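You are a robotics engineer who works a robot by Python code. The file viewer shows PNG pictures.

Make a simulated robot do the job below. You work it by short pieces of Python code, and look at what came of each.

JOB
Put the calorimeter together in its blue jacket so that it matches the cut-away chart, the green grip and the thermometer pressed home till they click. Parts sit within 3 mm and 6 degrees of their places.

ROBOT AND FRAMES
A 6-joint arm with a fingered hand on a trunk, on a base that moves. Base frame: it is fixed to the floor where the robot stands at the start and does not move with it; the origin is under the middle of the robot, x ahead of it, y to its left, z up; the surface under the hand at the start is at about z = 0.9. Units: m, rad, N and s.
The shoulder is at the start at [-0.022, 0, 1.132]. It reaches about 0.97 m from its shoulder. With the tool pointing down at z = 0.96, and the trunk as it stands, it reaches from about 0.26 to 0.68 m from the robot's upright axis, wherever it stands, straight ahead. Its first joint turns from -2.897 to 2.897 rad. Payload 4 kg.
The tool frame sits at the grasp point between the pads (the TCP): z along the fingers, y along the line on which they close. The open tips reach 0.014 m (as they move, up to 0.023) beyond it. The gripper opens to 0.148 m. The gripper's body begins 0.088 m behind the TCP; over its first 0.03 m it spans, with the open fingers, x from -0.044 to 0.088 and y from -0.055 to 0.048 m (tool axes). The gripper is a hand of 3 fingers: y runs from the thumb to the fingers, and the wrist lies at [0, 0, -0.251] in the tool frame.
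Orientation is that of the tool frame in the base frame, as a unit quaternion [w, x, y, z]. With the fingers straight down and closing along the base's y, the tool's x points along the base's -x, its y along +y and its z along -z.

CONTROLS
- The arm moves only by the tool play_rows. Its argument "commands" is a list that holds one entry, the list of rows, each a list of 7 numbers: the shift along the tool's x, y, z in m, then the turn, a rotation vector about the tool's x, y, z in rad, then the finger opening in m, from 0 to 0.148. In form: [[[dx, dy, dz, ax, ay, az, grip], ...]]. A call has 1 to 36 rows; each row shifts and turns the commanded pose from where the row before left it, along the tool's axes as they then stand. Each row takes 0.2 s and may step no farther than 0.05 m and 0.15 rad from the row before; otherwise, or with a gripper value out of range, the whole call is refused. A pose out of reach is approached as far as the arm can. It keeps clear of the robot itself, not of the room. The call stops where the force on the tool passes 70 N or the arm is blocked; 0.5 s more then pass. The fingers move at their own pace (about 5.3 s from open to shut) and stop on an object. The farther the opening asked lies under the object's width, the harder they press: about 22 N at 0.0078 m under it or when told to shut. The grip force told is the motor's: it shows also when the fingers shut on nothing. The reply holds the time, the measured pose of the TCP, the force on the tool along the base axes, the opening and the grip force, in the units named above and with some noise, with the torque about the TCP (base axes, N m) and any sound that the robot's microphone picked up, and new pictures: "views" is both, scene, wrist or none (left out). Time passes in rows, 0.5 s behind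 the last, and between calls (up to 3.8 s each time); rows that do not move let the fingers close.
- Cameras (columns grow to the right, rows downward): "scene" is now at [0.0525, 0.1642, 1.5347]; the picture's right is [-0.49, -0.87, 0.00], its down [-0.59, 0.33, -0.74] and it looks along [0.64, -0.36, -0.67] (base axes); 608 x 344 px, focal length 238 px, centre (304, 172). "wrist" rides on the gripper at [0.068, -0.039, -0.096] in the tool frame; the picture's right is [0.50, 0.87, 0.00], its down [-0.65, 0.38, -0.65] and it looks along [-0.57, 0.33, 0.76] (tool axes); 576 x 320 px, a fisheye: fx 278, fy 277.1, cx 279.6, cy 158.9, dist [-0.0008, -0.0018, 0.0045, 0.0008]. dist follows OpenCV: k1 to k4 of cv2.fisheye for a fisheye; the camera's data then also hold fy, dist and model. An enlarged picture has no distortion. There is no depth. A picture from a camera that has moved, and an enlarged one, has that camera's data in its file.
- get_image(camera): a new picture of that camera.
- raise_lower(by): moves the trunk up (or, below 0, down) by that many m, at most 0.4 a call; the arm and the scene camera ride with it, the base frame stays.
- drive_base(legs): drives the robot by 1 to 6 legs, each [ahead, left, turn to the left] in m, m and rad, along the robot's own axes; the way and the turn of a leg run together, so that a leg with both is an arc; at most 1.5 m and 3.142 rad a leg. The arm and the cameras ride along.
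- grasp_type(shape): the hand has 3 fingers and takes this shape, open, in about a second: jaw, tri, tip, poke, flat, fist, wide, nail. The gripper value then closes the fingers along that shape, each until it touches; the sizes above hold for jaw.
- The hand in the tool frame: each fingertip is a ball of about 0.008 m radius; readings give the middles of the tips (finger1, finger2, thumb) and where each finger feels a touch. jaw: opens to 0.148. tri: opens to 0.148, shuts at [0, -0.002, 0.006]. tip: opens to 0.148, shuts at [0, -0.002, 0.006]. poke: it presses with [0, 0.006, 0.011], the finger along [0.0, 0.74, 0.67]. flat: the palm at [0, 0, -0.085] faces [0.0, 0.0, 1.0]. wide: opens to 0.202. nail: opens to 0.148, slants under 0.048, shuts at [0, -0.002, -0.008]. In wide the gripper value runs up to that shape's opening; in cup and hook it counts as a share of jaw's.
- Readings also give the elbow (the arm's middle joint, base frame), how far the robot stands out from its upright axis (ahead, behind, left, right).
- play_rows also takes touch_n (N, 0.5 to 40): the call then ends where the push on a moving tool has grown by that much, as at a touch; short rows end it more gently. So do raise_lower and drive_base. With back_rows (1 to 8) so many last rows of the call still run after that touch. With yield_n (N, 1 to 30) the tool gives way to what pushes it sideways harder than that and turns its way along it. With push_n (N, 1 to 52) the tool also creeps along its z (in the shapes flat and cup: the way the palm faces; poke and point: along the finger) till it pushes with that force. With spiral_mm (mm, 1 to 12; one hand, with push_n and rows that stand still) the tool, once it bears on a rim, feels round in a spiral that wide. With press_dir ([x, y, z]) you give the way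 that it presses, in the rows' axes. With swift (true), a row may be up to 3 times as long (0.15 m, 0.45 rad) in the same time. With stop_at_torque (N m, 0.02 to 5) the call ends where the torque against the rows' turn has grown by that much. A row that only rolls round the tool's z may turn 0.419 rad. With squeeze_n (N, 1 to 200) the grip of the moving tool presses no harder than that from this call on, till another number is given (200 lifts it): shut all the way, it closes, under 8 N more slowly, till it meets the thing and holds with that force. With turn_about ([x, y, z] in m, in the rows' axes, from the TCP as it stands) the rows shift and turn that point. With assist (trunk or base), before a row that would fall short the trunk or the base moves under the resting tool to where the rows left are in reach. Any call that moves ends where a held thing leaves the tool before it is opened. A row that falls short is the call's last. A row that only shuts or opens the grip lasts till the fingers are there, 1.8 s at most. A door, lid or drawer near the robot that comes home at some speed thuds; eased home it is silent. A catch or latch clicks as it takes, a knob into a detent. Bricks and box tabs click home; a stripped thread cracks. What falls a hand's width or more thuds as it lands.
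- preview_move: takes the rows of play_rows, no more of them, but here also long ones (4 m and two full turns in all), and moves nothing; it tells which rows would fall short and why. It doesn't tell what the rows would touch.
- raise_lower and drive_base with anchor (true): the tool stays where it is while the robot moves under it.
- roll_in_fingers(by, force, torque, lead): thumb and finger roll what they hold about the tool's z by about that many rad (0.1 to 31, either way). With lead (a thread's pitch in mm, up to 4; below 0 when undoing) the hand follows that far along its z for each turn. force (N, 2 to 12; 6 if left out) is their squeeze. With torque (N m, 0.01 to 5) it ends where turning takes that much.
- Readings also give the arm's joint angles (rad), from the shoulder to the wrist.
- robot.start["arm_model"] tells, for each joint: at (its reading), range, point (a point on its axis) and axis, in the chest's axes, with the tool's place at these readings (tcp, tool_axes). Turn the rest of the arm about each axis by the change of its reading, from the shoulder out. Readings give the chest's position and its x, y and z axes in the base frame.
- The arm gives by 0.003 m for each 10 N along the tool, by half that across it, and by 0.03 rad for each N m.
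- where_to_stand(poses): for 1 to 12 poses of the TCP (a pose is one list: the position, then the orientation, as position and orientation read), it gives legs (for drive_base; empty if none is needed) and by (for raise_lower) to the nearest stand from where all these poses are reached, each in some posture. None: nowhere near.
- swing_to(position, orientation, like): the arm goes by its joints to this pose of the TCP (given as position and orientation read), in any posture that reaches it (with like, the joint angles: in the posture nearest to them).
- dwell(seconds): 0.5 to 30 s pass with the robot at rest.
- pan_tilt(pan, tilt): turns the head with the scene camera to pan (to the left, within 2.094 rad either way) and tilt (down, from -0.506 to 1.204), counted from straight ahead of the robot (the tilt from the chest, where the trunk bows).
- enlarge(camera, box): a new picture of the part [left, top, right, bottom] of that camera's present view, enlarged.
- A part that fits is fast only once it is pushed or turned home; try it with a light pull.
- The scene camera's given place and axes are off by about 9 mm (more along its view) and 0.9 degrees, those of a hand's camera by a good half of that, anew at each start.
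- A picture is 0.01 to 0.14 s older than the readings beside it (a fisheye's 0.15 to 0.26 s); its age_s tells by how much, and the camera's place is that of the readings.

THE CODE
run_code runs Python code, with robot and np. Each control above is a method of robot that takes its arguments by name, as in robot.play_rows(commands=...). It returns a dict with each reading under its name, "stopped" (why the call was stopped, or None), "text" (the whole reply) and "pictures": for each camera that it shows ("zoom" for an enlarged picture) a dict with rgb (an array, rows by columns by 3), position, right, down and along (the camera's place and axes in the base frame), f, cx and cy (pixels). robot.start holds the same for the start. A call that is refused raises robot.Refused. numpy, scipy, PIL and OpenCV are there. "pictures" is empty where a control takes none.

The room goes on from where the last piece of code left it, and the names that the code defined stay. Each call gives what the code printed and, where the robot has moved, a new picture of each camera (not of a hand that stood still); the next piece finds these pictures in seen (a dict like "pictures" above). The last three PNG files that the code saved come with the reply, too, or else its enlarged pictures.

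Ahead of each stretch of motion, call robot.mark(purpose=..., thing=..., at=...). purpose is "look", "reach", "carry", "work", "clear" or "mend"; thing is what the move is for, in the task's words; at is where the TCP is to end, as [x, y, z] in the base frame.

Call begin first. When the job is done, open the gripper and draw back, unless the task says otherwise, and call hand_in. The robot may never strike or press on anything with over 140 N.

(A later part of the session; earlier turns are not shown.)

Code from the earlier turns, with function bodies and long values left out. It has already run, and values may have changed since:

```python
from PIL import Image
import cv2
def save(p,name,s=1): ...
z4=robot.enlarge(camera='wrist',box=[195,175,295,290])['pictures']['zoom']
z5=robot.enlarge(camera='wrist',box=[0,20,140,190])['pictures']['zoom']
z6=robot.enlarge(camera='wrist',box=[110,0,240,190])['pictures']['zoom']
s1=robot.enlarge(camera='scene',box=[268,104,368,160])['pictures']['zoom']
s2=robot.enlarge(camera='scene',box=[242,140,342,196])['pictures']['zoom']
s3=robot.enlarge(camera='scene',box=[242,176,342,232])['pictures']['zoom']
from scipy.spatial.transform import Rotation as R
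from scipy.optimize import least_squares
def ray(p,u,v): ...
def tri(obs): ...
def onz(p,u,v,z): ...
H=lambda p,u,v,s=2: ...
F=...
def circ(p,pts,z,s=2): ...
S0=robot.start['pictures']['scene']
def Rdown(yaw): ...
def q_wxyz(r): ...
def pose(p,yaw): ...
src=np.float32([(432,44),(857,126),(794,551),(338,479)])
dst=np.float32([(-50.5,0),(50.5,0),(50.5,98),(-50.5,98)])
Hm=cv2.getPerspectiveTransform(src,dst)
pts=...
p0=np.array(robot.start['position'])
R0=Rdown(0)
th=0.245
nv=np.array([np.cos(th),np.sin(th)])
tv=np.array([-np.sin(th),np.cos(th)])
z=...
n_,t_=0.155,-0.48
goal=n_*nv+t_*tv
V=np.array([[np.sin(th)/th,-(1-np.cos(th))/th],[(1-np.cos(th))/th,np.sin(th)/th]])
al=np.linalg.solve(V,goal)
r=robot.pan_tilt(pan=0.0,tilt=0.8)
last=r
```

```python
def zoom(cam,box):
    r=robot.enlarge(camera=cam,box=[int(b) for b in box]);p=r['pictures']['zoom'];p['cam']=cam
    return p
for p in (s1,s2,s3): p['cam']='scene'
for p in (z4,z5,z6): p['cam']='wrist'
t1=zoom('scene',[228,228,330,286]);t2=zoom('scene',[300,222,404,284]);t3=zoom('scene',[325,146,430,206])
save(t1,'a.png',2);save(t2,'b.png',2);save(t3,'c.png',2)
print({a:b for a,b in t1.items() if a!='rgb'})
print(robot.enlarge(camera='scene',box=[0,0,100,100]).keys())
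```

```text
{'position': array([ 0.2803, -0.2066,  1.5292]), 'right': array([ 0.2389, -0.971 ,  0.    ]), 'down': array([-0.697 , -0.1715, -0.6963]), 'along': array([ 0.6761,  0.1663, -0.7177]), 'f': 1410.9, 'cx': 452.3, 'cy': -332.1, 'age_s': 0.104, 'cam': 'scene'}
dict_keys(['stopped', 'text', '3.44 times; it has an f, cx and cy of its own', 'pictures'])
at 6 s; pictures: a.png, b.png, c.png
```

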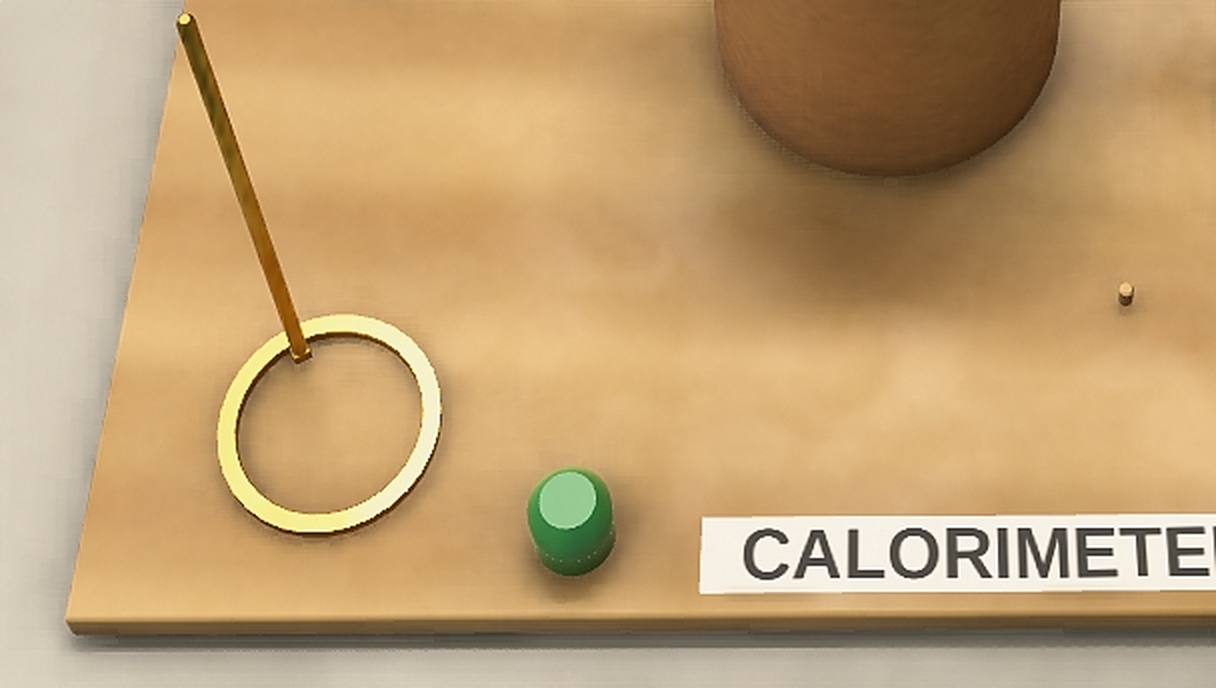

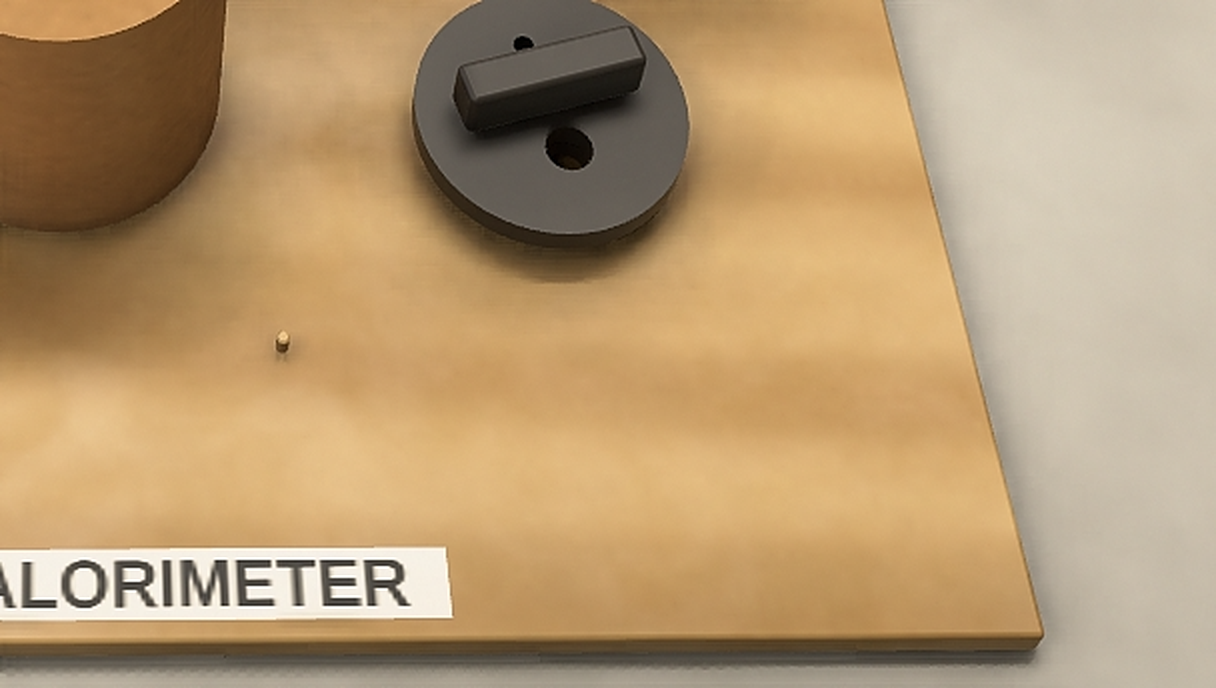

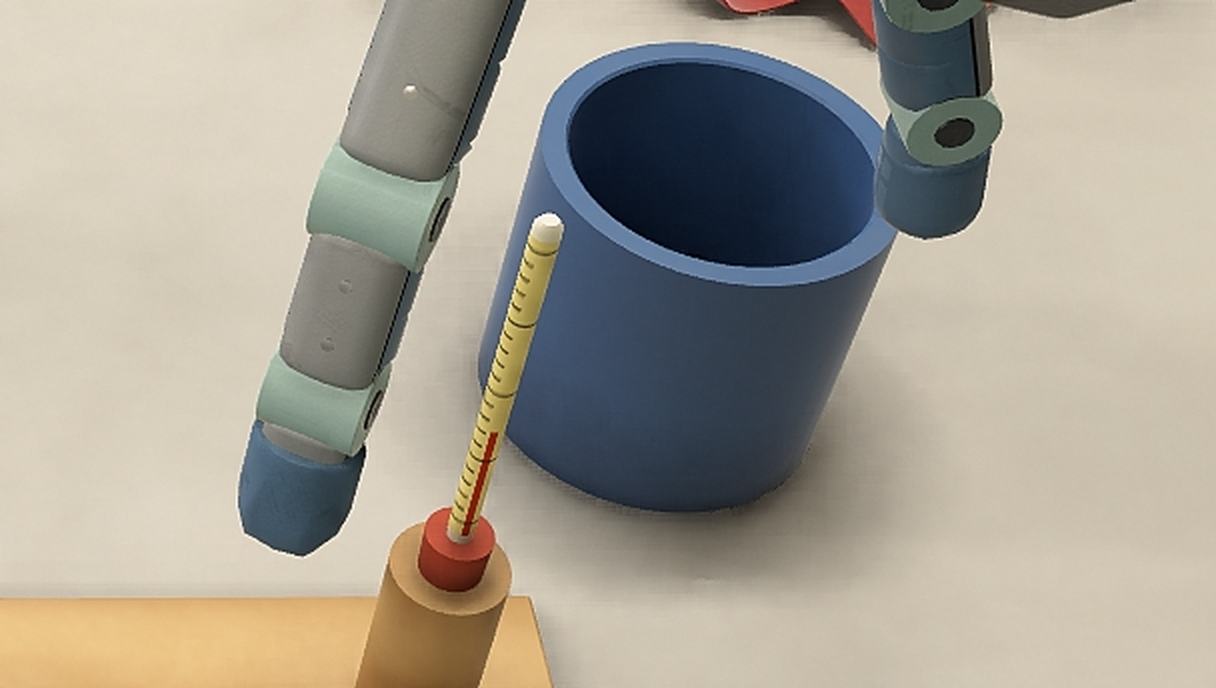

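```python
w1=zoom('wrist',[180,0,320,130]);w2=zoom('wrist',[320,0,480,180]);t4=zoom('scene',[235,180,350,245])
save(w1,'a.png',2);save(w2,'b.png',2);save(t4,'c.png',2)
print({a:b for a,b in w1.items() if a!='rgb'})
```

```text
{'position': array([ 0.5938, -0.2952,  1.2923]), 'right': array([-0.6936,  0.7204, -0.0006]), 'down': array([0.5447, 0.525 , 0.654 ]), 'along': array([ 0.4714,  0.4532, -0.7565]), 'f': 975.9, 'cx': 414.7, 'cy': 671.1, 'age_s': 0.22, 'cam': 'wrist'}
at 6 s; pictures: a.png, b.png, c.png
```

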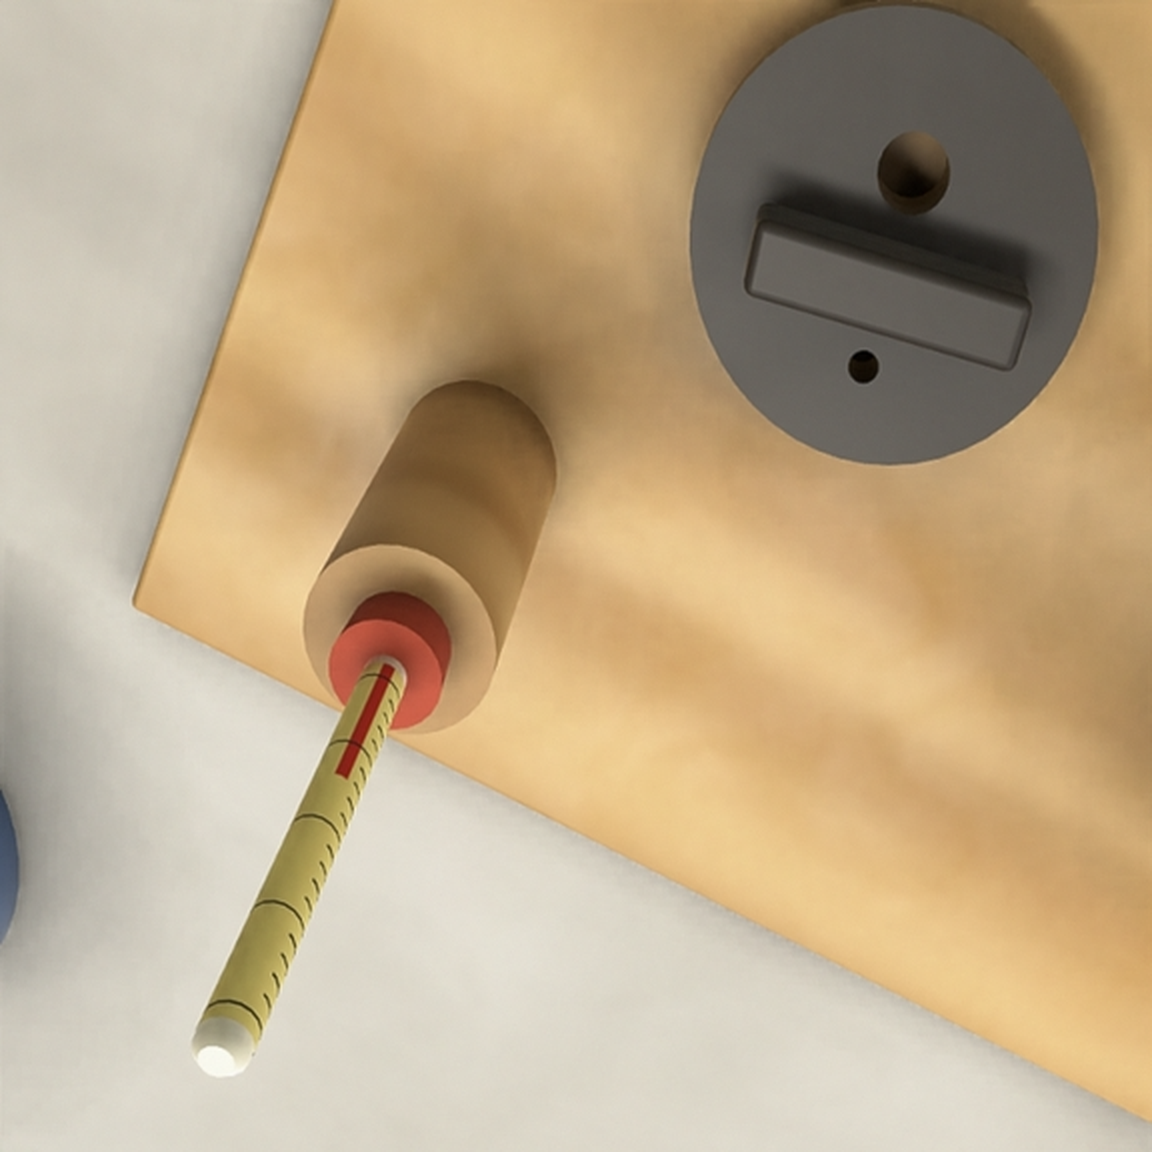

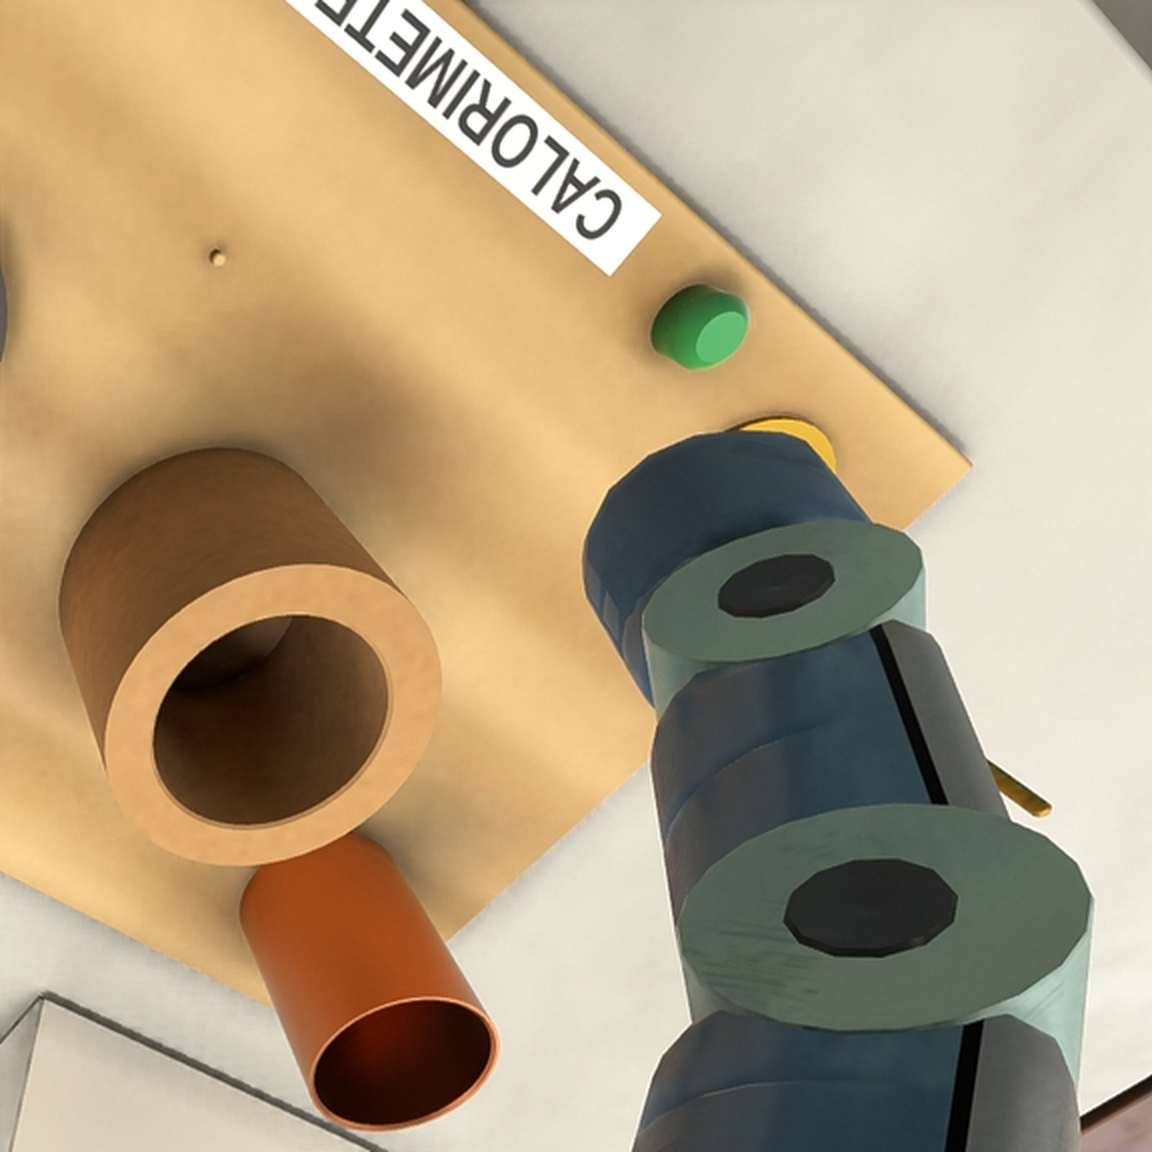

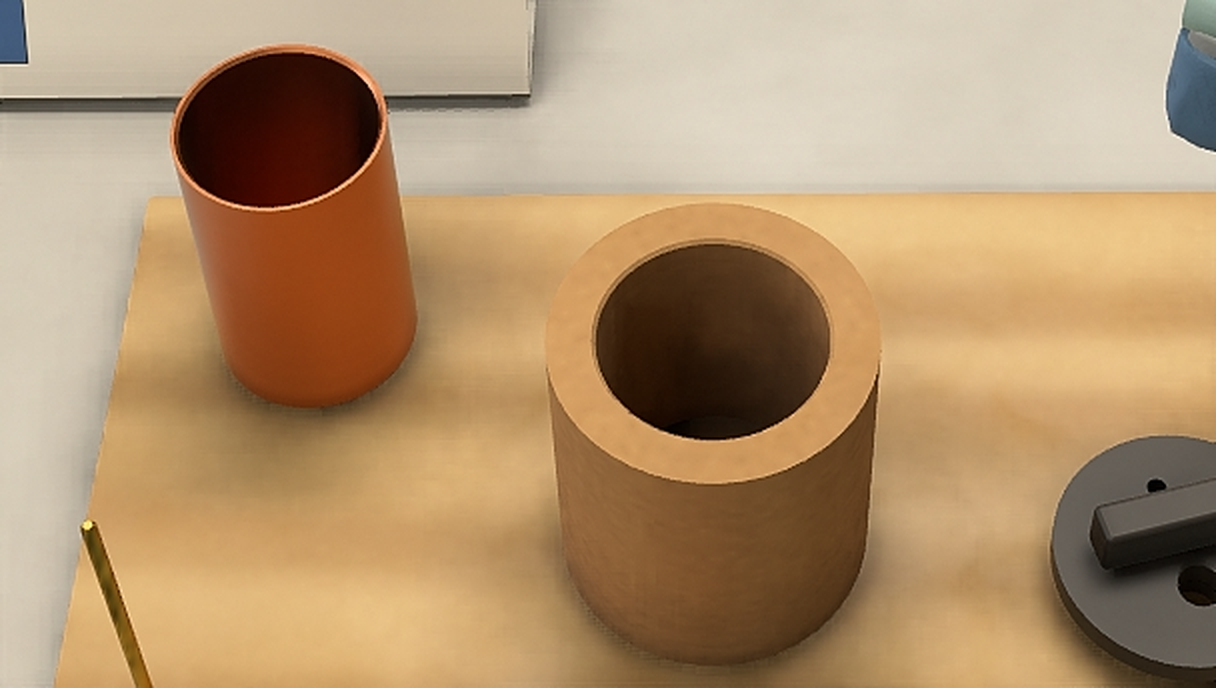

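```python
from scipy.ndimage import map_coordinates, gaussian_filter
CAL={'scene':np.zeros(6),'wrist':np.zeros(6)};GRP={}
def gk(p): return (p['cam'],)+tuple(np.round(p['position'],4))+tuple(np.round(p['along'],4))
def nomR(p):
    if '_R' not in p:
        M=np.c_[p['right'],p['down'],p['along']];U,_,Vt=np.linalg.svd(M);p['_R']=U@Vt
    return p['_R']
def campose(p,cal=None,grp=None):
    cal=cal or CAL;grp=GRP if grp is None else grp
    e=cal[p['cam']]+grp.get(gk(p),0);M=nomR(p)
    return p['position']+M@e[:3],M@R.from_rotvec(e[3:]).as_matrix()
def proj(p,X,cp=None):
    o,M=cp or campose(p);c=(np.atleast_2d(X)-o)@M
    return np.c_[p['cx']+p['f']*c[:,0]/c[:,2],p['cy']+p['f']*c[:,1]/c[:,2]]
def rays(p,uv,cp=None):
    o,M=cp or campose(p);uv=np.atleast_2d(uv)
    d=np.c_[(uv[:,0]-p['cx'])/p['f'],(uv[:,1]-p['cy'])/p['f'],np.ones(len(uv))]@M.T
    return o,d/np.linalg.norm(d,axis=1)[:,None]
def ray(p,u,v): o,d=rays(p,[u,v]);return o,d[0]
def circ_res(p,uv,c,r,cp=None,nrm=np.array([0,0,1.])):
    def g(uv):
        o,d=rays(p,uv,cp);P=o+d*(((c-o)@nrm)/(d@nrm))[:,None];return np.linalg.norm(P-c,axis=1)-r
    g0=g(uv);gx=g(uv+[.5,0])-g0;gy=g(uv+[0,.5])-g0
    return g0/(2*np.hypot(gx,gy))
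PT={k:list(v) for k,v in F.items()}
del PT['rodbase']
PT['rodtip']+=[H(t1,185,19),H(w2,1045,810)]
PT['griptop']+=[H(t1,567.5,500),H(w2,721.5,338)]
PT['peg']+=[H(t1,1126,290),H(t2,283,338),H(w2,218,259)]
PT['corner']+=[H(t1,66,621),H(w2,972,465)]
PT['l1']+=[H(t1,702,518),H(w2,610,276)];PT['l2']+=[H(t1,699,593.5),H(w2,662,214)]
PT['l3']+=[H(t2,453,617)];PT['l4']+=[H(t2,446,547)]
PT['bighole']+=[H(t2,569,148),H(w1,913.5,172.5)]
PT['smallhole']=[H(z5,704,566),H(w1,863.5,367),H(t2,523.5,44.5)]
PT['thtip']=[H(s1,590,62),H(z5,22,949),H(t3,548,221),H(w1,216,1061)]
PT['corner2']=[H(z5,181,3),H(t2,1044,635)]
PT['corner3']=[H(w1,133,605),H(t3,531,597)]
PT['corner4']=[H(z6,842,962),H(t4,149,197)]
C2=lambda p,pts:(p,np.array(pts,float)/2)
CI={'jacket':[C2(s1,[(356,130),(400,80),(490,61),(570,73),(627,122),(570,184),(490,195),(400,178)]),C2(z5,[(200,888),(260,863),(400,900),(500,990),(460,1023),(330,998),(240,945)]),C2(t3,[(541,130),(580,66),(680,42),(800,70),(870,120),(880,250),(780,286),(650,258),(570,195)])],
'liner0':[C2(s2,[(469,272),(570,176),(620,171),(700,187),(762,262),(720,332),(630,361)]),C2(t4,[(546,345),(600,240),(712,203),(830,243),(881,345),(830,445),(712,484),(600,448)]),C2(w2,[(105,745),(170,620),(305,564),(410,602),(441,680),(380,808),(240,865),(140,830)])],
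'can0':[C2(s2,[(70,294),(110,272),(160,264),(215,276),(247,320),(215,375),(140,401),(75,388)]),C2(z6,[(502,980),(530,938),(580,930),(650,955),(698,1020),(670,1062),(620,1069),(545,1040)]),C2(t4,[(171,138),(210,72),(295,43),(365,68),(388,112),(345,184),(265,211),(195,188)]),C2(w2,[(310,1080),(350,1020),(430,996),(499,1045),(460,1106),(380,1131)])]}
XP={k:tri(o)[0] for k,o in PT.items()}
XC={'jacket':np.array([.885,-.32,1.0,.05]),'liner0':np.array([.625,-.105,1.0,.042]),'can0':np.array([.66,.02,1.0,.028])}
FLAT=['l1','l2','l3','l4','corner','corner2','corner3','corner4']
EXTRA=[]
def BA(verbose=True):
    global CAL,GRP,XP,XC,COV
    for k in PT:
        if k not in XP: XP[k]=tri(PT[k])[0]
    pics={}
    for o in list(PT.values())+list(CI.values()):
        for x in o: pics[gk(x[0])]=x[0]
    gs=list(pics);pk=list(PT);ck=list(CI)
    x0=np.concatenate([CAL['scene'],CAL['wrist']]+[GRP.get(g,np.zeros(6)) for g in gs]+[XP[k] for k in pk]+[XC[k] for k in ck])
    def un(x):
        cal={'scene':x[:6],'wrist':x[6:12]};i=12
        grp={g:x[i+6*j:i+6*j+6] for j,g in enumerate(gs)};i+=6*len(gs)
        xp={k:x[i+3*j:i+3*j+3] for j,k in enumerate(pk)};i+=3*len(pk)
        xc={k:x[i+4*j:i+4*j+4] for j,k in enumerate(ck)}
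        return cal,grp,xp,xc
    def res(x,det=False):
        cal,grp,xp,xc=un(x);cps={g:campose(pics[g],cal,grp) for g in gs}
        out={'ps':cal['scene']/np.array([.005,.005,.008,.009,.009,.009]),'pw':cal['wrist']/np.array([.003,.003,.004,.005,.005,.005])}
        out['grp']=np.concatenate([grp[g]/np.array([.0003]*3+[.0007]*3) for g in gs])
        for k in pk: out[k]=np.concatenate([(proj(p,xp[k],cps[gk(p)])[0]-[u,v])/0.7 for p,u,v in PT[k]])
        for k in ck: out[k]=np.concatenate([circ_res(p,uv,xc[k][:3],xc[k][3],cps[gk(p)])/(0.6*max(1,np.sqrt(len(uv)/16))) for p,uv in CI[k]])
        zz=np.array([xp[k][2] for k in FLAT]);out['flat']=(zz-zz.mean())/0.0005
        for i,f in enumerate(EXTRA): out['ex%d'%i]=f(cal,grp,xp,xc)
        return out if det else np.concatenate(list(out.values()))
    s=least_squares(res,x0,loss='soft_l1',f_scale=2,x_scale=0.001)
    CAL,GRP,xp,xc=un(s.x);XP.update(xp);XC.update(xc)
    sd=un(np.sqrt(np.diag(np.linalg.inv(s.jac.T@s.jac))))
    if verbose:
        d=res(s.x,True)
        for c in CAL: print(c,CAL[c],'+-',sd[0][c])
        print('grp rms',d['grp'].std().round(2))
        for k in pk: print(k,XP[k],'+-',sd[2][k],np.sqrt((d[k]**2).mean()).round(2))
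        for k in ck: print(k,XC[k],'+-',sd[3][k],np.sqrt((d[k]**2).mean()).round(2))
        for i in range(len(EXTRA)): print('ex',i,d['ex%d'%i])
def edges(p,c,r,w=3,n=72,ang=None,nrm=None,thr=6,sign=0):
    a=np.linspace(0,2*np.pi,n,endpoint=False) if ang is None else np.radians(ang)
    E=np.c_[np.cos(a),np.sin(a),0*a]
    if nrm is not None: E=R.align_vectors([nrm],[[0,0,1]])[0].apply(E)
    uv=proj(p,c+r*E)
    Tn=np.cross([0,0,1.] if nrm is None else nrm,E);t=proj(p,c+r*E+1e-4*Tn)-uv;t/=np.linalg.norm(t,axis=1)[:,None];nn=np.c_[t[:,1],-t[:,0]]
    nn*=np.sign(((proj(p,c+(r+1e-4)*E)-uv)*nn).sum(1))[:,None]
    im=gaussian_filter(p['rgb'].astype(float),(.6,.6,0));h,wd=im.shape[:2];s=np.arange(-w,w+.01,.25);out=[]
    for q,m,tt in zip(uv,nn,t):
        if not(w+2<q[0]<wd-w-2 and w+2<q[1]<h-w-2): continue
        pr=0
        for k in(-1,0,1):
            P=q+s[:,None]*m+k*tt-0.5
            pr=pr+np.stack([map_coordinates(im[...,ch],[P[:,1],P[:,0]],order=1) for ch in range(3)],1)/3
        G=np.gradient(gaussian_filter(pr,(2,0),mode='nearest'),.25,axis=0);g=np.linalg.norm(G,axis=1)
        if sign: g=g*(np.sign(G.sum(1))==sign)
        i=g.argmax()
        if 1<i<len(s)-2 and g[i]>thr:
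            dd=(g[i-1]-g[i+1])/(2*(g[i-1]-2*g[i]+g[i+1]));out.append(q+(s[i]+.25*dd)*m)
    return np.array(out)
def clean(p,uv,c,r,tol=0.6):
    f=lambda x:circ_res(p,uv,np.array([x[0],x[1],c[2]]),x[2])
    s=least_squares(f,[c[0],c[1],r],loss='cauchy',f_scale=.3,x_scale=.001)
    return uv[np.abs(f(s.x))<tol]
def refine(k,w=2.5):
    c=XC[k];CI[k]=[(p,clean(p,edges(p,c[:3],c[3],w),c[:3],c[3])) for p,_ in CI[k]]
    print(k,[len(u) for _,u in CI[k]])
def draw(p,name,circles=(),pts=(),uvs=(),s=2):
    im=cv2.resize(p['rgb'].astype(np.uint8),None,fx=s,fy=s,interpolation=cv2.INTER_CUBIC)
    a=np.linspace(0,2*np.pi,60,endpoint=False)
    for c in circles:
        for q in proj(p,np.array(c[:3])+c[3]*np.c_[np.cos(a),np.sin(a),0*a]): cv2.circle(im,(int(q[0]*s),int(q[1]*s)),1,(0,255,0),-1)
    for X in pts:
        q=proj(p,X)[0];cv2.drawMarker(im,(int(q[0]*s),int(q[1]*s)),(255,0,255),cv2.MARKER_CROSS,14,1)
    for q in uvs: cv2.circle(im,(int(q[0]*s),int(q[1]*s)),2,(255,0,0),-1)
    Image.fromarray(im).save(name)
BA(False)
for k in CI: refine(k)
BA()
```

```text
jacket [64, 67, 59]
liner0 [50, 64, 62]
can0 [49, 69, 60, 61]
scene [-0.0043  0.006   0.0013  0.0005 -0.001  -0.0002] +- [0.0016 0.0025 0.0027 0.0013 0.0016 0.0015]
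wrist [-0.0037  0.0009 -0.0025 -0.0014 -0.0018 -0.0025] +- [0.0013 0.0023 0.0025 0.0015 0.0013 0.0015]
grp rms 0.28
rodtip [ 0.5151 -0.0029  1.0489] +- [0.0012 0.0011 0.0032] 0.76
griptop [ 0.4916 -0.0759  0.9225] +- [0.0013 0.0012 0.0033] 0.46
peg [ 0.5722 -0.1819  0.9092] +- [0.0013 0.0013 0.0033] 0.64
corner [0.4485 0.0233 0.9033] +- [0.0012 0.0012 0.0033] 0.51
thtip [ 0.7277 -0.2661  1.1117] +- [0.0014 0.0013 0.0032] 0.83
l1 [ 0.5014 -0.1018  0.9043] +- [0.0013 0.0013 0.0033] 0.33
l2 [ 0.4859 -0.1056  0.9043] +- [0.0013 0.0013 0.0033] 0.67
l3 [ 0.5182 -0.232   0.9043] +- [0.0014 0.0014 0.0033] 0.34
l4 [ 0.5336 -0.2283  0.9041] +- [0.0014 0.0014 0.0033] 0.66
bighole [ 0.6344 -0.2434  0.9195] +- [0.0014 0.0013 0.0033] 0.31
smallhole [ 0.6616 -0.2283  0.9194] +- [0.0013 0.0013 0.0033] 0.2
corner2 [ 0.5468 -0.3631  0.9037] +- [0.0016 0.0016 0.0033] 0.41
corner3 [ 0.7969 -0.2997  0.9041] +- [0.0015 0.0014 0.0033] 0.3
corner4 [0.6988 0.0871 0.9039] +- [0.0013 0.0011 0.0033] 0.79
jacket [ 0.8955 -0.3312  0.9932  0.0509] +- [0.0017 0.0014 0.0033 0.0001] 0.1
liner0 [ 0.629  -0.1113  0.9962  0.0423] +- [0.0012 0.0012 0.0032 0.0001] 0.13
can0 [0.6658 0.0184 0.9988 0.0281] +- [0.0011 0.0011 0.0032 0.0001] 0.22
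at 6 s; pictures: none, as the robot has not moved
```

```python
def fitc(p,uv,z):
    o,d=rays(p,uv);P=(o+d*((z-o[2])/d[:,2])[:,None])[:,:2]
    A=np.c_[2*P,np.ones(len(P))];c=np.linalg.lstsq(A,(P**2).sum(1),rcond=None)[0]
    x=[c[0],c[1],np.sqrt(c[2]+c[0]**2+c[1]**2)]
    s=least_squares(lambda x:circ_res(p,uv,np.array([x[0],x[1],z]),x[2]),x,loss='cauchy',f_scale=.4,x_scale=.001)
    return np.array([s.x[0],s.x[1],z,s.x[2]])
def rect(p,c,half,name=None,px=900,circles=()):
    g=np.linspace(-half,half,px);U,Vv=np.meshgrid(g,g)
    X=np.c_[c[0]-Vv.ravel(),c[1]-U.ravel(),np.full(px*px,c[2])]
    uv=(proj(p,X)-.5).astype(np.float32)
    im=cv2.remap(p['rgb'].astype(np.uint8),uv[:,0].reshape(px,px),uv[:,1].reshape(px,px),cv2.INTER_CUBIC)
    for r_ in circles: 
        for a in np.linspace(0,6.283,48): cv2.circle(im,(int(px/2+r_/half*px/2*np.cos(a)),int(px/2+r_/half*px/2*np.sin(a))),1,(0,255,0),-1)
    if name: Image.fromarray(im).save(name)
    return im
def radial(p,c,r0,r1,angs):
    rr=np.arange(r0,r1,.0001);im=p['rgb'].astype(float);pr=0
    for a in np.radians(angs):
        uv=proj(p,np.array(c[:3])+rr[:,None]*[np.cos(a),np.sin(a),0])-.5
        pr=pr+np.stack([map_coordinates(im[...,ch],[uv[:,1],uv[:,0]],order=1) for ch in range(3)],1)/len(angs)
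    g=np.linalg.norm(np.gradient(pr,axis=0),axis=1)
    from scipy.signal import find_peaks
    return [(round(rr[i]*1000,1),round(g[i],1)) for i in find_peaks(g,height=1.2,distance=4)[0]]
print('jacket',radial(t3,XC['jacket'],.038,.054,range(-20,40,2)))
print('liner',radial(w2,XC['liner0'],.025,.045,range(50,110,2)))
print('can',radial(z6,XC['can0'],.022,.031,range(-30,30,2)))
CI['cover0']=[C2(s2,[(838,297),(870,245),(930,226),(1020,247),(1052,298),(1020,348),(945,369),(870,348)]),C2(z5,[(562,465),(580,428),(615,420),(700,455),(760,520),(777,575),(735,603),(660,583)]),C2(w1,[(690,235),(760,55),(897,6),(1040,68),(1098,230),(1030,405),(888,464),(750,400)]),C2(t2,[(414,100),(460,195),(565,234),(660,195),(689,125)])]
XC['cover0']=fitc(*CI['cover0'][2],.9195);refine('cover0',2)
CI['ring0']=[C2(s3,[(439,460),(470,405),(535,386),(595,405),(622,455),(590,515),(530,534),(465,515)]),C2(z6,[(640,330),(665,280),(715,261),(785,295),(821,370),(800,430),(745,449),(675,415)]),C2(t1,[(218,435),(345,315),(441,410),(315,532)])]
XC['ring0']=fitc(*CI['ring0'][2],.907)
CI['collar0']=[C2(s1,[(553,360),(579,371),(606,360),(565,350)]),C2(t3,[(424,535),(460,562),(495,538),(440,509)]),C2(w1,[(329,665),(380,619),(444,675),(410,726)])]
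XC['collar0']=fitc(*CI['collar0'][2],1.01)
CI['holder']=[C2(s1,[(532,396),(577,420),(623,398)]),C2(t3,[(388,565),(455,615),(512,575)]),C2(w1,[(303,625),(385,544),(497,650),(440,731)])]
XC['holder']=fitc(*CI['holder'][2],1.0)
BA()
print('small',fitc(w1,edges(w1,XP['smallhole'],.0025,2.5,24),XP['smallhole'][2]))
print('big',fitc(w1,edges(w1,XP['bighole'],.006,2.5,36),XP['bighole'][2]))
print('jacket base',[fitc(*C2(t3,[(479,385),(520,450),(590,495),(690,511),(770,492),(805,455)]),z) for z in (.896,.9)])
print('grip base',fitc(*C2(t1,[(536,552),(550,570),(572,576),(600,566),(615,540)]),.906),'top',fitc(*C2(t1,[(539,502),(569,471),(596,498),(566,529)]),.9225))
```

```text
jacket [(np.float64(41.8), np.float64(11.2)), (np.float64(42.8), np.float64(2.0)), (np.float64(43.9), np.float64(7.3)), (np.float64(49.7), np.float64(2.8)), (np.float64(50.9), np.float64(16.8)), (np.float64(52.0), np.float64(2.9))]
liner [(np.float64(27.9), np.float64(1.2)), (np.float64(28.9), np.float64(16.9)), (np.float64(29.8), np.float64(2.2)), (np.float64(30.7), np.float64(9.5)), (np.float64(41.3), np.float64(2.0)), (np.float64(42.3), np.float64(15.5)), (np.float64(43.4), np.float64(1.2))]
can [(np.float64(25.0), np.float64(15.8)), (np.float64(26.4), np.float64(1.6)), (np.float64(28.2), np.float64(8.7))]
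cover0 [63, 65, 65, 56]
scene [-0.0047  0.0062  0.0011  0.0004 -0.0005  0.0001] +- [0.0015 0.0024 0.0026 0.0012 0.0015 0.0015]
wrist [-0.0034  0.0008 -0.0026 -0.0015 -0.0019 -0.0021] +- [0.0013 0.0023 0.0025 0.0014 0.0012 0.0014]
grp rms 0.26
rodtip [ 0.5149 -0.0028  1.0489] +- [0.0011 0.0011 0.0032] 0.76
griptop [ 0.4913 -0.0757  0.9225] +- [0.0012 0.0012 0.0033] 0.43
peg [ 0.5719 -0.1818  0.9091] +- [0.0013 0.0013 0.0033] 0.7
corner [0.4482 0.0235 0.9033] +- [0.0012 0.0012 0.0033] 0.55
thtip [ 0.7274 -0.2661  1.1117] +- [0.0014 0.0012 0.0032] 0.91
l1 [ 0.5011 -0.1016  0.9043] +- [0.0013 0.0012 0.0033] 0.28
l2 [ 0.4856 -0.1055  0.9042] +- [0.0013 0.0012 0.0033] 0.69
l3 [ 0.5179 -0.2319  0.9042] +- [0.0014 0.0014 0.0033] 0.36
l4 [ 0.5333 -0.2281  0.9041] +- [0.0014 0.0014 0.0033] 0.63
bighole [ 0.6341 -0.2433  0.9194] +- [0.0013 0.0013 0.0033] 0.3
smallhole [ 0.6613 -0.2282  0.9194] +- [0.0013 0.0013 0.0033] 0.16
corner2 [ 0.5464 -0.363   0.9036] +- [0.0015 0.0016 0.0033] 0.42
corner3 [ 0.7966 -0.2997  0.904 ] +- [0.0015 0.0014 0.0033] 0.37
corner4 [0.6987 0.0872 0.9039] +- [0.0013 0.0011 0.0033] 0.83
jacket [ 0.8953 -0.3313  0.993   0.0509] +- [0.0016 0.0014 0.0033 0.0001] 0.1
liner0 [ 0.6288 -0.1112  0.9962  0.0423] +- [0.0012 0.0011 0.0032 0.0001] 0.13
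can0 [0.6656 0.0185 0.9988 0.0281] +- [0.0011 0.001  0.0032 0.0001] 0.22
cover0 [ 0.6447 -0.2374  0.9191  0.035 ] +- [0.0013 0.0013 0.0032 0.0001] 0.11
ring0 [ 0.501  -0.0156  0.907   0.0245] +- [0.0012 0.0011 0.0033 0.0001] 0.76
collar0 [ 0.7267 -0.2661  1.0057  0.0085] +- [0.0014 0.0013 0.0033 0.0001] 1.18
holder [ 0.7271 -0.2661  0.9924  0.0151] +- [0.0014 0.0013 0.0033 0.0001] 0.29
small [ 0.6613 -0.2283  0.9194  0.0027]
big [ 0.6341 -0.2432  0.9194  0.0061]
jacket base [array([ 0.896 , -0.3312,  0.896 ,  0.0512]), array([ 0.8921, -0.3304,  0.9   ,  0.0509])]
grip base [ 0.4905 -0.0762  0.906   0.0089] top [ 0.4913 -0.0757  0.9225  0.0061]
at 6 s; pictures: none, as the robot has not moved
```

```python
def Rof(r): w,x,y,z=r['orientation'];return R.from_quat([x,y,z,w])
def tipsw(r): return np.array(r['position'])+Rof(r).apply(np.array(r['fingertips']))
def drawtips(p,r,name,s=2):
    im=cv2.resize(p['rgb'].astype(np.uint8),None,fx=s,fy=s,interpolation=cv2.INTER_CUBIC);o,M=campose(p)
    for X in tipsw(r):
        d=(X-o)/np.linalg.norm(X-o);a=np.cross(d,[0,0,1.]);a/=np.linalg.norm(a);b=np.cross(d,a)
        for t in np.linspace(0,6.283,40):
            q=proj(p,X+.008*(a*np.cos(t)+b*np.sin(t)))[0];cv2.circle(im,(int(q[0]*s),int(q[1]*s)),1,(255,255,0),-1)
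    Image.fromarray(im).save(name)
drawtips(t3,last,'a.png')
t5=zoom('scene',[305,95,465,200]);drawtips(t5,last,'b.png')
print(last['position'],last['orientation'])
CMD={'p':np.array([0.6510,-0.2404,1.1958]),'R':Rdown(0.2435),'g':0.148}
def yawof(Rr): y=Rr.apply([0,1,0]);return np.arctan2(-y[0],y[1])
def mkrows(wps,Rend=None,g=None,v=0.035,w=0.11,rad=0.04,rot=(0,1),nmin=2,hold=0,gfrac=0.0):
    P=[CMD['p']]+[np.array(x,float) for x in wps];pts=[P[0]]
    for i in range(1,len(P)-1):
        a,b=P[i-1]-P[i],P[i+1]-P[i];la,lb=np.linalg.norm(a),np.linalg.norm(b)
        rr=rad[i-1] if hasattr(rad,'__len__') else rad
        A=P[i]+a/la*min(rr,la/(1 if i==1 else 2));B=P[i]+b/lb*min(rr,lb/(1 if i==len(P)-2 else 2))
        pts+=[(1-t)**2*A+2*t*(1-t)*P[i]+t*t*B for t in np.linspace(0,1,15)]
    pts=np.array(pts+[P[-1]]);s=np.r_[0,np.cumsum(np.linalg.norm(np.diff(pts,axis=0),axis=1)+1e-9)]
    Rend=CMD['R'] if Rend is None else Rend;rv=(CMD['R'].inv()*Rend).as_rotvec();g=CMD['g'] if g is None else g
    m=max(s[-1]/v,np.linalg.norm(rv)/w/(rot[1]-rot[0]));n=nmin
    prof=lambda n:np.minimum(1,np.minimum(np.arange(1,n+1),np.arange(n,0,-1))/3.0)
    while prof(n).sum()<m:n+=1
    u=np.cumsum(prof(n))/prof(n).sum();rows=[];p,Rc=CMD['p'],CMD['R']
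    for x in u:
        q=np.array([np.interp(x*s[-1],s,pts[:,k]) for k in range(3)]);Rn=CMD['R']*R.from_rotvec(rv*np.clip((x-rot[0])/(rot[1]-rot[0]),0,1))
        rows.append([float(a) for a in np.r_[Rc.inv().apply(q-p),(Rc.inv()*Rn).as_rotvec(),g if x>=gfrac else CMD['g']]]);p,Rc=q,Rn
    rows+=[[0,0,0,0,0,0,float(g)]]*hold
    return rows,{'p':p,'R':Rc,'g':g}
LOG=[]
def show(r):
    keep=[l for l in r['text'].split('\n') if not l.startswith(('shape','elbow','robot x','stands','chest','head'))]
    print('\n'.join(keep));print('cmd',CMD['p'],'err',np.array(r['position'])-CMD['p'],'rot err',(Rof(r)*CMD['R'].inv()).as_rotvec(),'stopped',r['stopped'])
def go(wps,Rend=None,g=None,opts={},**kw):
    global last
    rows,new=mkrows(wps,Rend,g,**kw)
    pv=robot.preview_move(commands=[rows])['text']
    assert pv.startswith('every row'),pv
    last=robot.play_rows(commands=[rows],**opts);CMD.update(new);LOG.append(last);print(len(rows),'rows');show(last)
    return last
def grip(g,n=1,**opts):
    global last
    last=robot.play_rows(commands=[[[0,0,0,0,0,0,g]]*n],**opts);CMD['g']=g;LOG.append(last);show(last);return last
def mark(pu,th,at): robot.mark(purpose=pu,thing=th,at=[round(float(a),4) for a in at])
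def prev(p,yaw):
    d=CMD['R'].inv().apply(np.array(p)-CMD['p']);rv=(CMD['R'].inv()*Rdown(np.radians(yaw))).as_rotvec()
    return robot.preview_move(commands=[[[float(a) for a in np.r_[d,rv,CMD['g']]]]])['text'].split('\n')[0][:110]
for p,y in (([.895,-.331,1.12],78),([.914,-.328,1.15],60),([.914,-.328,1.17],60),([.908,-.345,1.17],10),([.898,-.35,1.18],-10),([.893,-.32,1.19],-45),([.893,-.32,1.22],-45)): print(p,y,prev(p,y))
```

```text
[0.6512, -0.2402, 1.1955] [0.0, -0.121, 0.993, 0.0]
[0.895, -0.331, 1.12] 78 every row is in reach
[0.914, -0.328, 1.15] 60 every row is in reach
[0.914, -0.328, 1.17] 60 would fall short: row 1 (row 1: the arm is stretched; short by 0.008 m and 0.017 rad; no clear posture reaches
[0.908, -0.345, 1.17] 10 every row is in reach
[0.898, -0.35, 1.18] -10 every row is in reach
[0.893, -0.32, 1.19] -45 every row is in reach
[0.893, -0.32, 1.22] -45 would fall short: row 1 (row 1: the arm is stretched; short by 0.013 m and 0.052 rad; no clear posture reaches
at 6 s; pictures: scene, wrist, a.png, b.png
```

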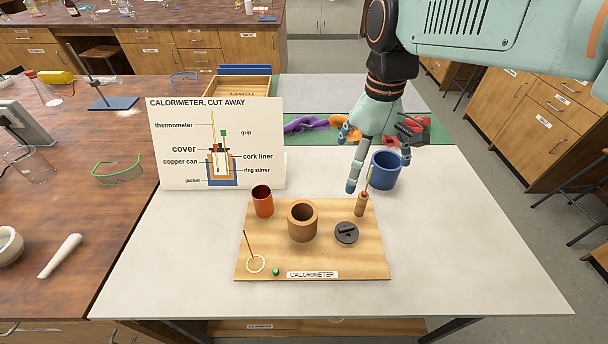

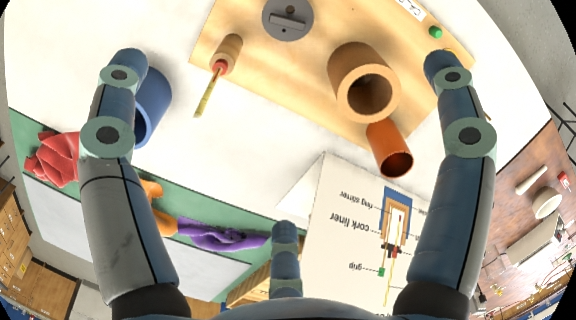

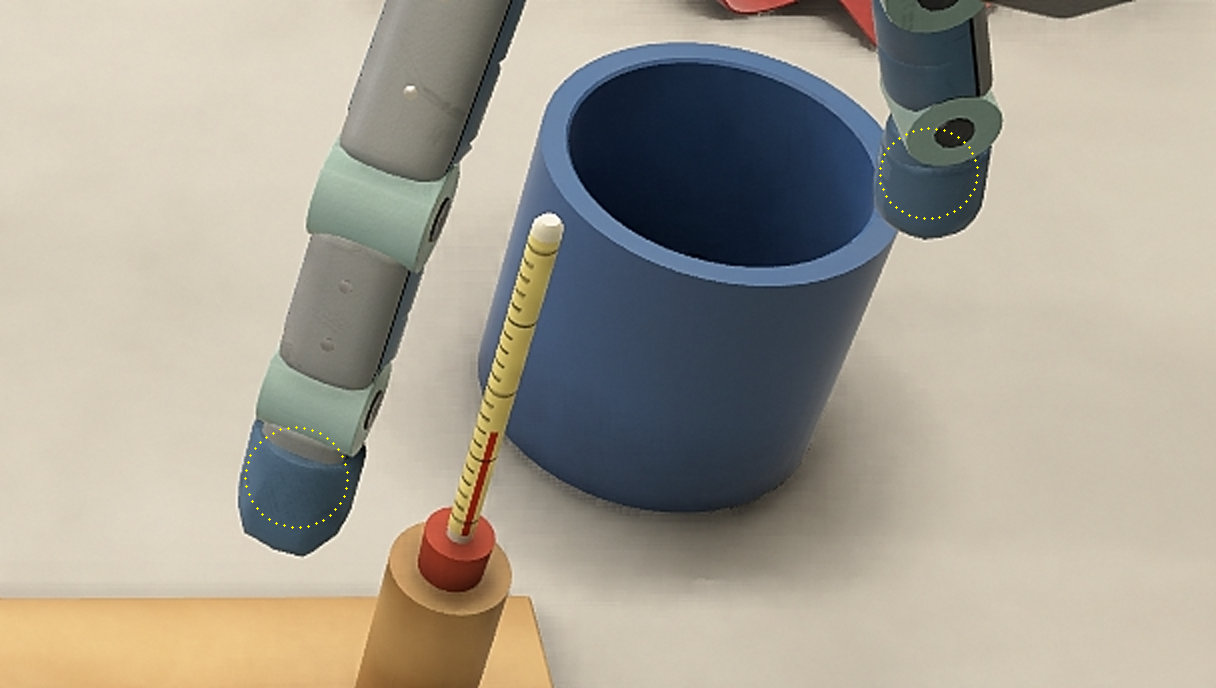

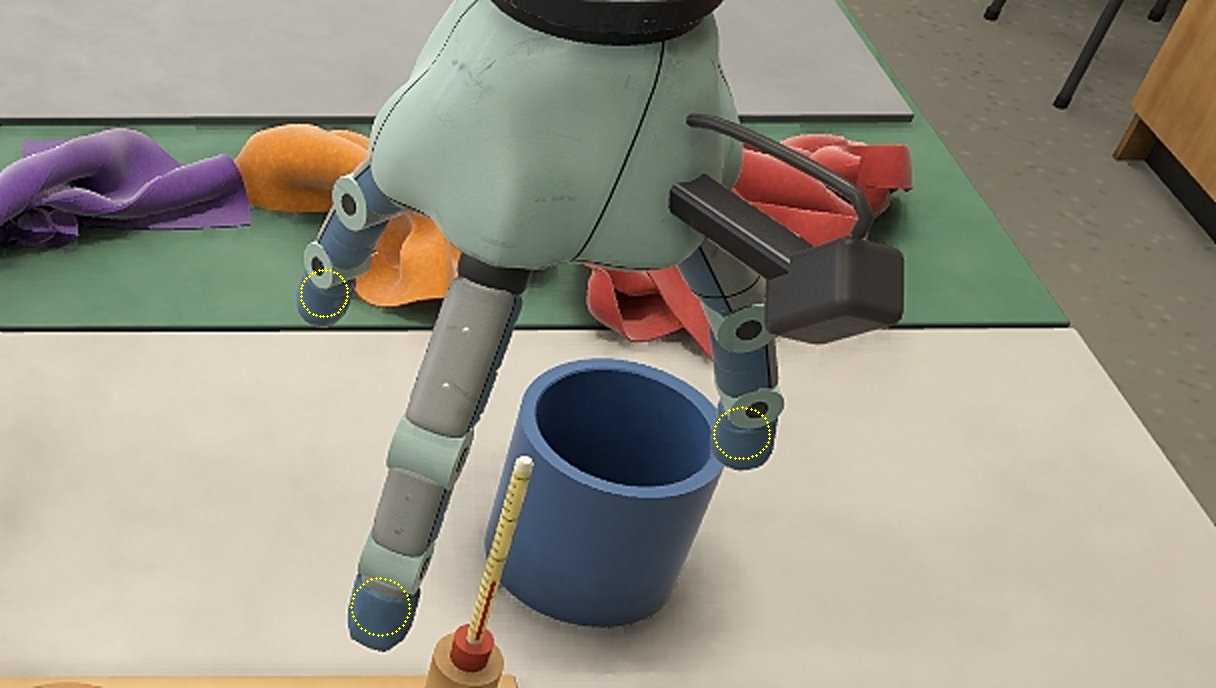

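```python
EXTRA.append(lambda cal,grp,xp,xc:np.array([(xp['l1'][2]-0.9082)/0.001]))
BA(False);print(XC)
D=lambda deg:Rdown(np.radians(deg))
L=XC['liner0']
mark('reach','cork liner',[L[0],L[1],1.008])
go([[L[0],L[1],1.13],[L[0],L[1],1.045]],D(75),0.112,v=0.03,rot=(0,.85));
```

```text
{'jacket': array([ 0.8951, -0.3309,  0.9965,  0.0509]), 'liner0': array([ 0.6287, -0.1108,  0.9998,  0.0422]), 'can0': array([0.6656, 0.0188, 1.0024, 0.0281]), 'cover0': array([ 0.6446, -0.237 ,  0.9227,  0.035 ]), 'ring0': array([ 0.501 , -0.0153,  0.9105,  0.0245]), 'collar0': array([ 0.7266, -0.2657,  1.0092,  0.0085]), 'holder': array([ 0.727 , -0.2657,  0.9959,  0.0151])}
14 rows
t: 9.1
position: [0.6293, -0.111, 1.0434]
orientation: [-0.001, -0.607, 0.795, -0.001]
wrist_force: [0.5, -0.4, 0.0]
torque: [-0.01, 0.0, 0.01]
gripper_width: 0.1087
finger_force: 0.0
fingertips: [[0.055, 0.0319, 0.0061], [-0.0551, 0.0318, 0.0053], [0.0001, -0.0635, 0.0067]]
joint angles: [-0.478, 0.311, 0.0, 1.744, -0.072, 0.979, -2.119]
joints allow a turn about the tool's z of: [5.061, -0.873]
trunk travel left (down, up): [-0.281, 0.036]
cmd [ 0.6287 -0.1108  1.045 ] err [ 0.0006 -0.0002 -0.0016] rot err [-0.0028  0.0004 -0.0048] stopped None
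at 9 s; pictures: scene, wrist
```

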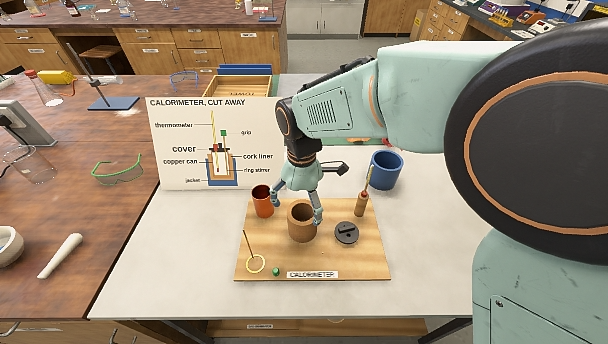

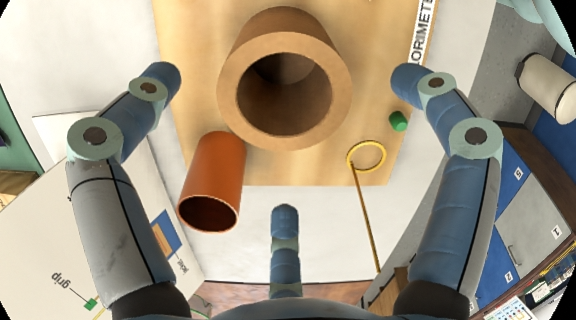

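```python
w3=zoom('wrist',[205,5,365,165]);w4=zoom('wrist',[160,125,280,245]);w5=zoom('wrist',[310,90,450,290])
print(w3['position'],seen['wrist']['position'])
draw(w3,'a.png',[XC['liner0']]);draw(w4,'b.png',[XC['can0']]);draw(w5,'c.png',[XC['ring0']],[XP['rodtip'],XP['griptop'],XP['corner']])
```

```text
[ 0.6476 -0.1881  1.141 ] [ 0.6476 -0.1881  1.141 ]
at 9 s; pictures: a.png, b.png, c.png
```

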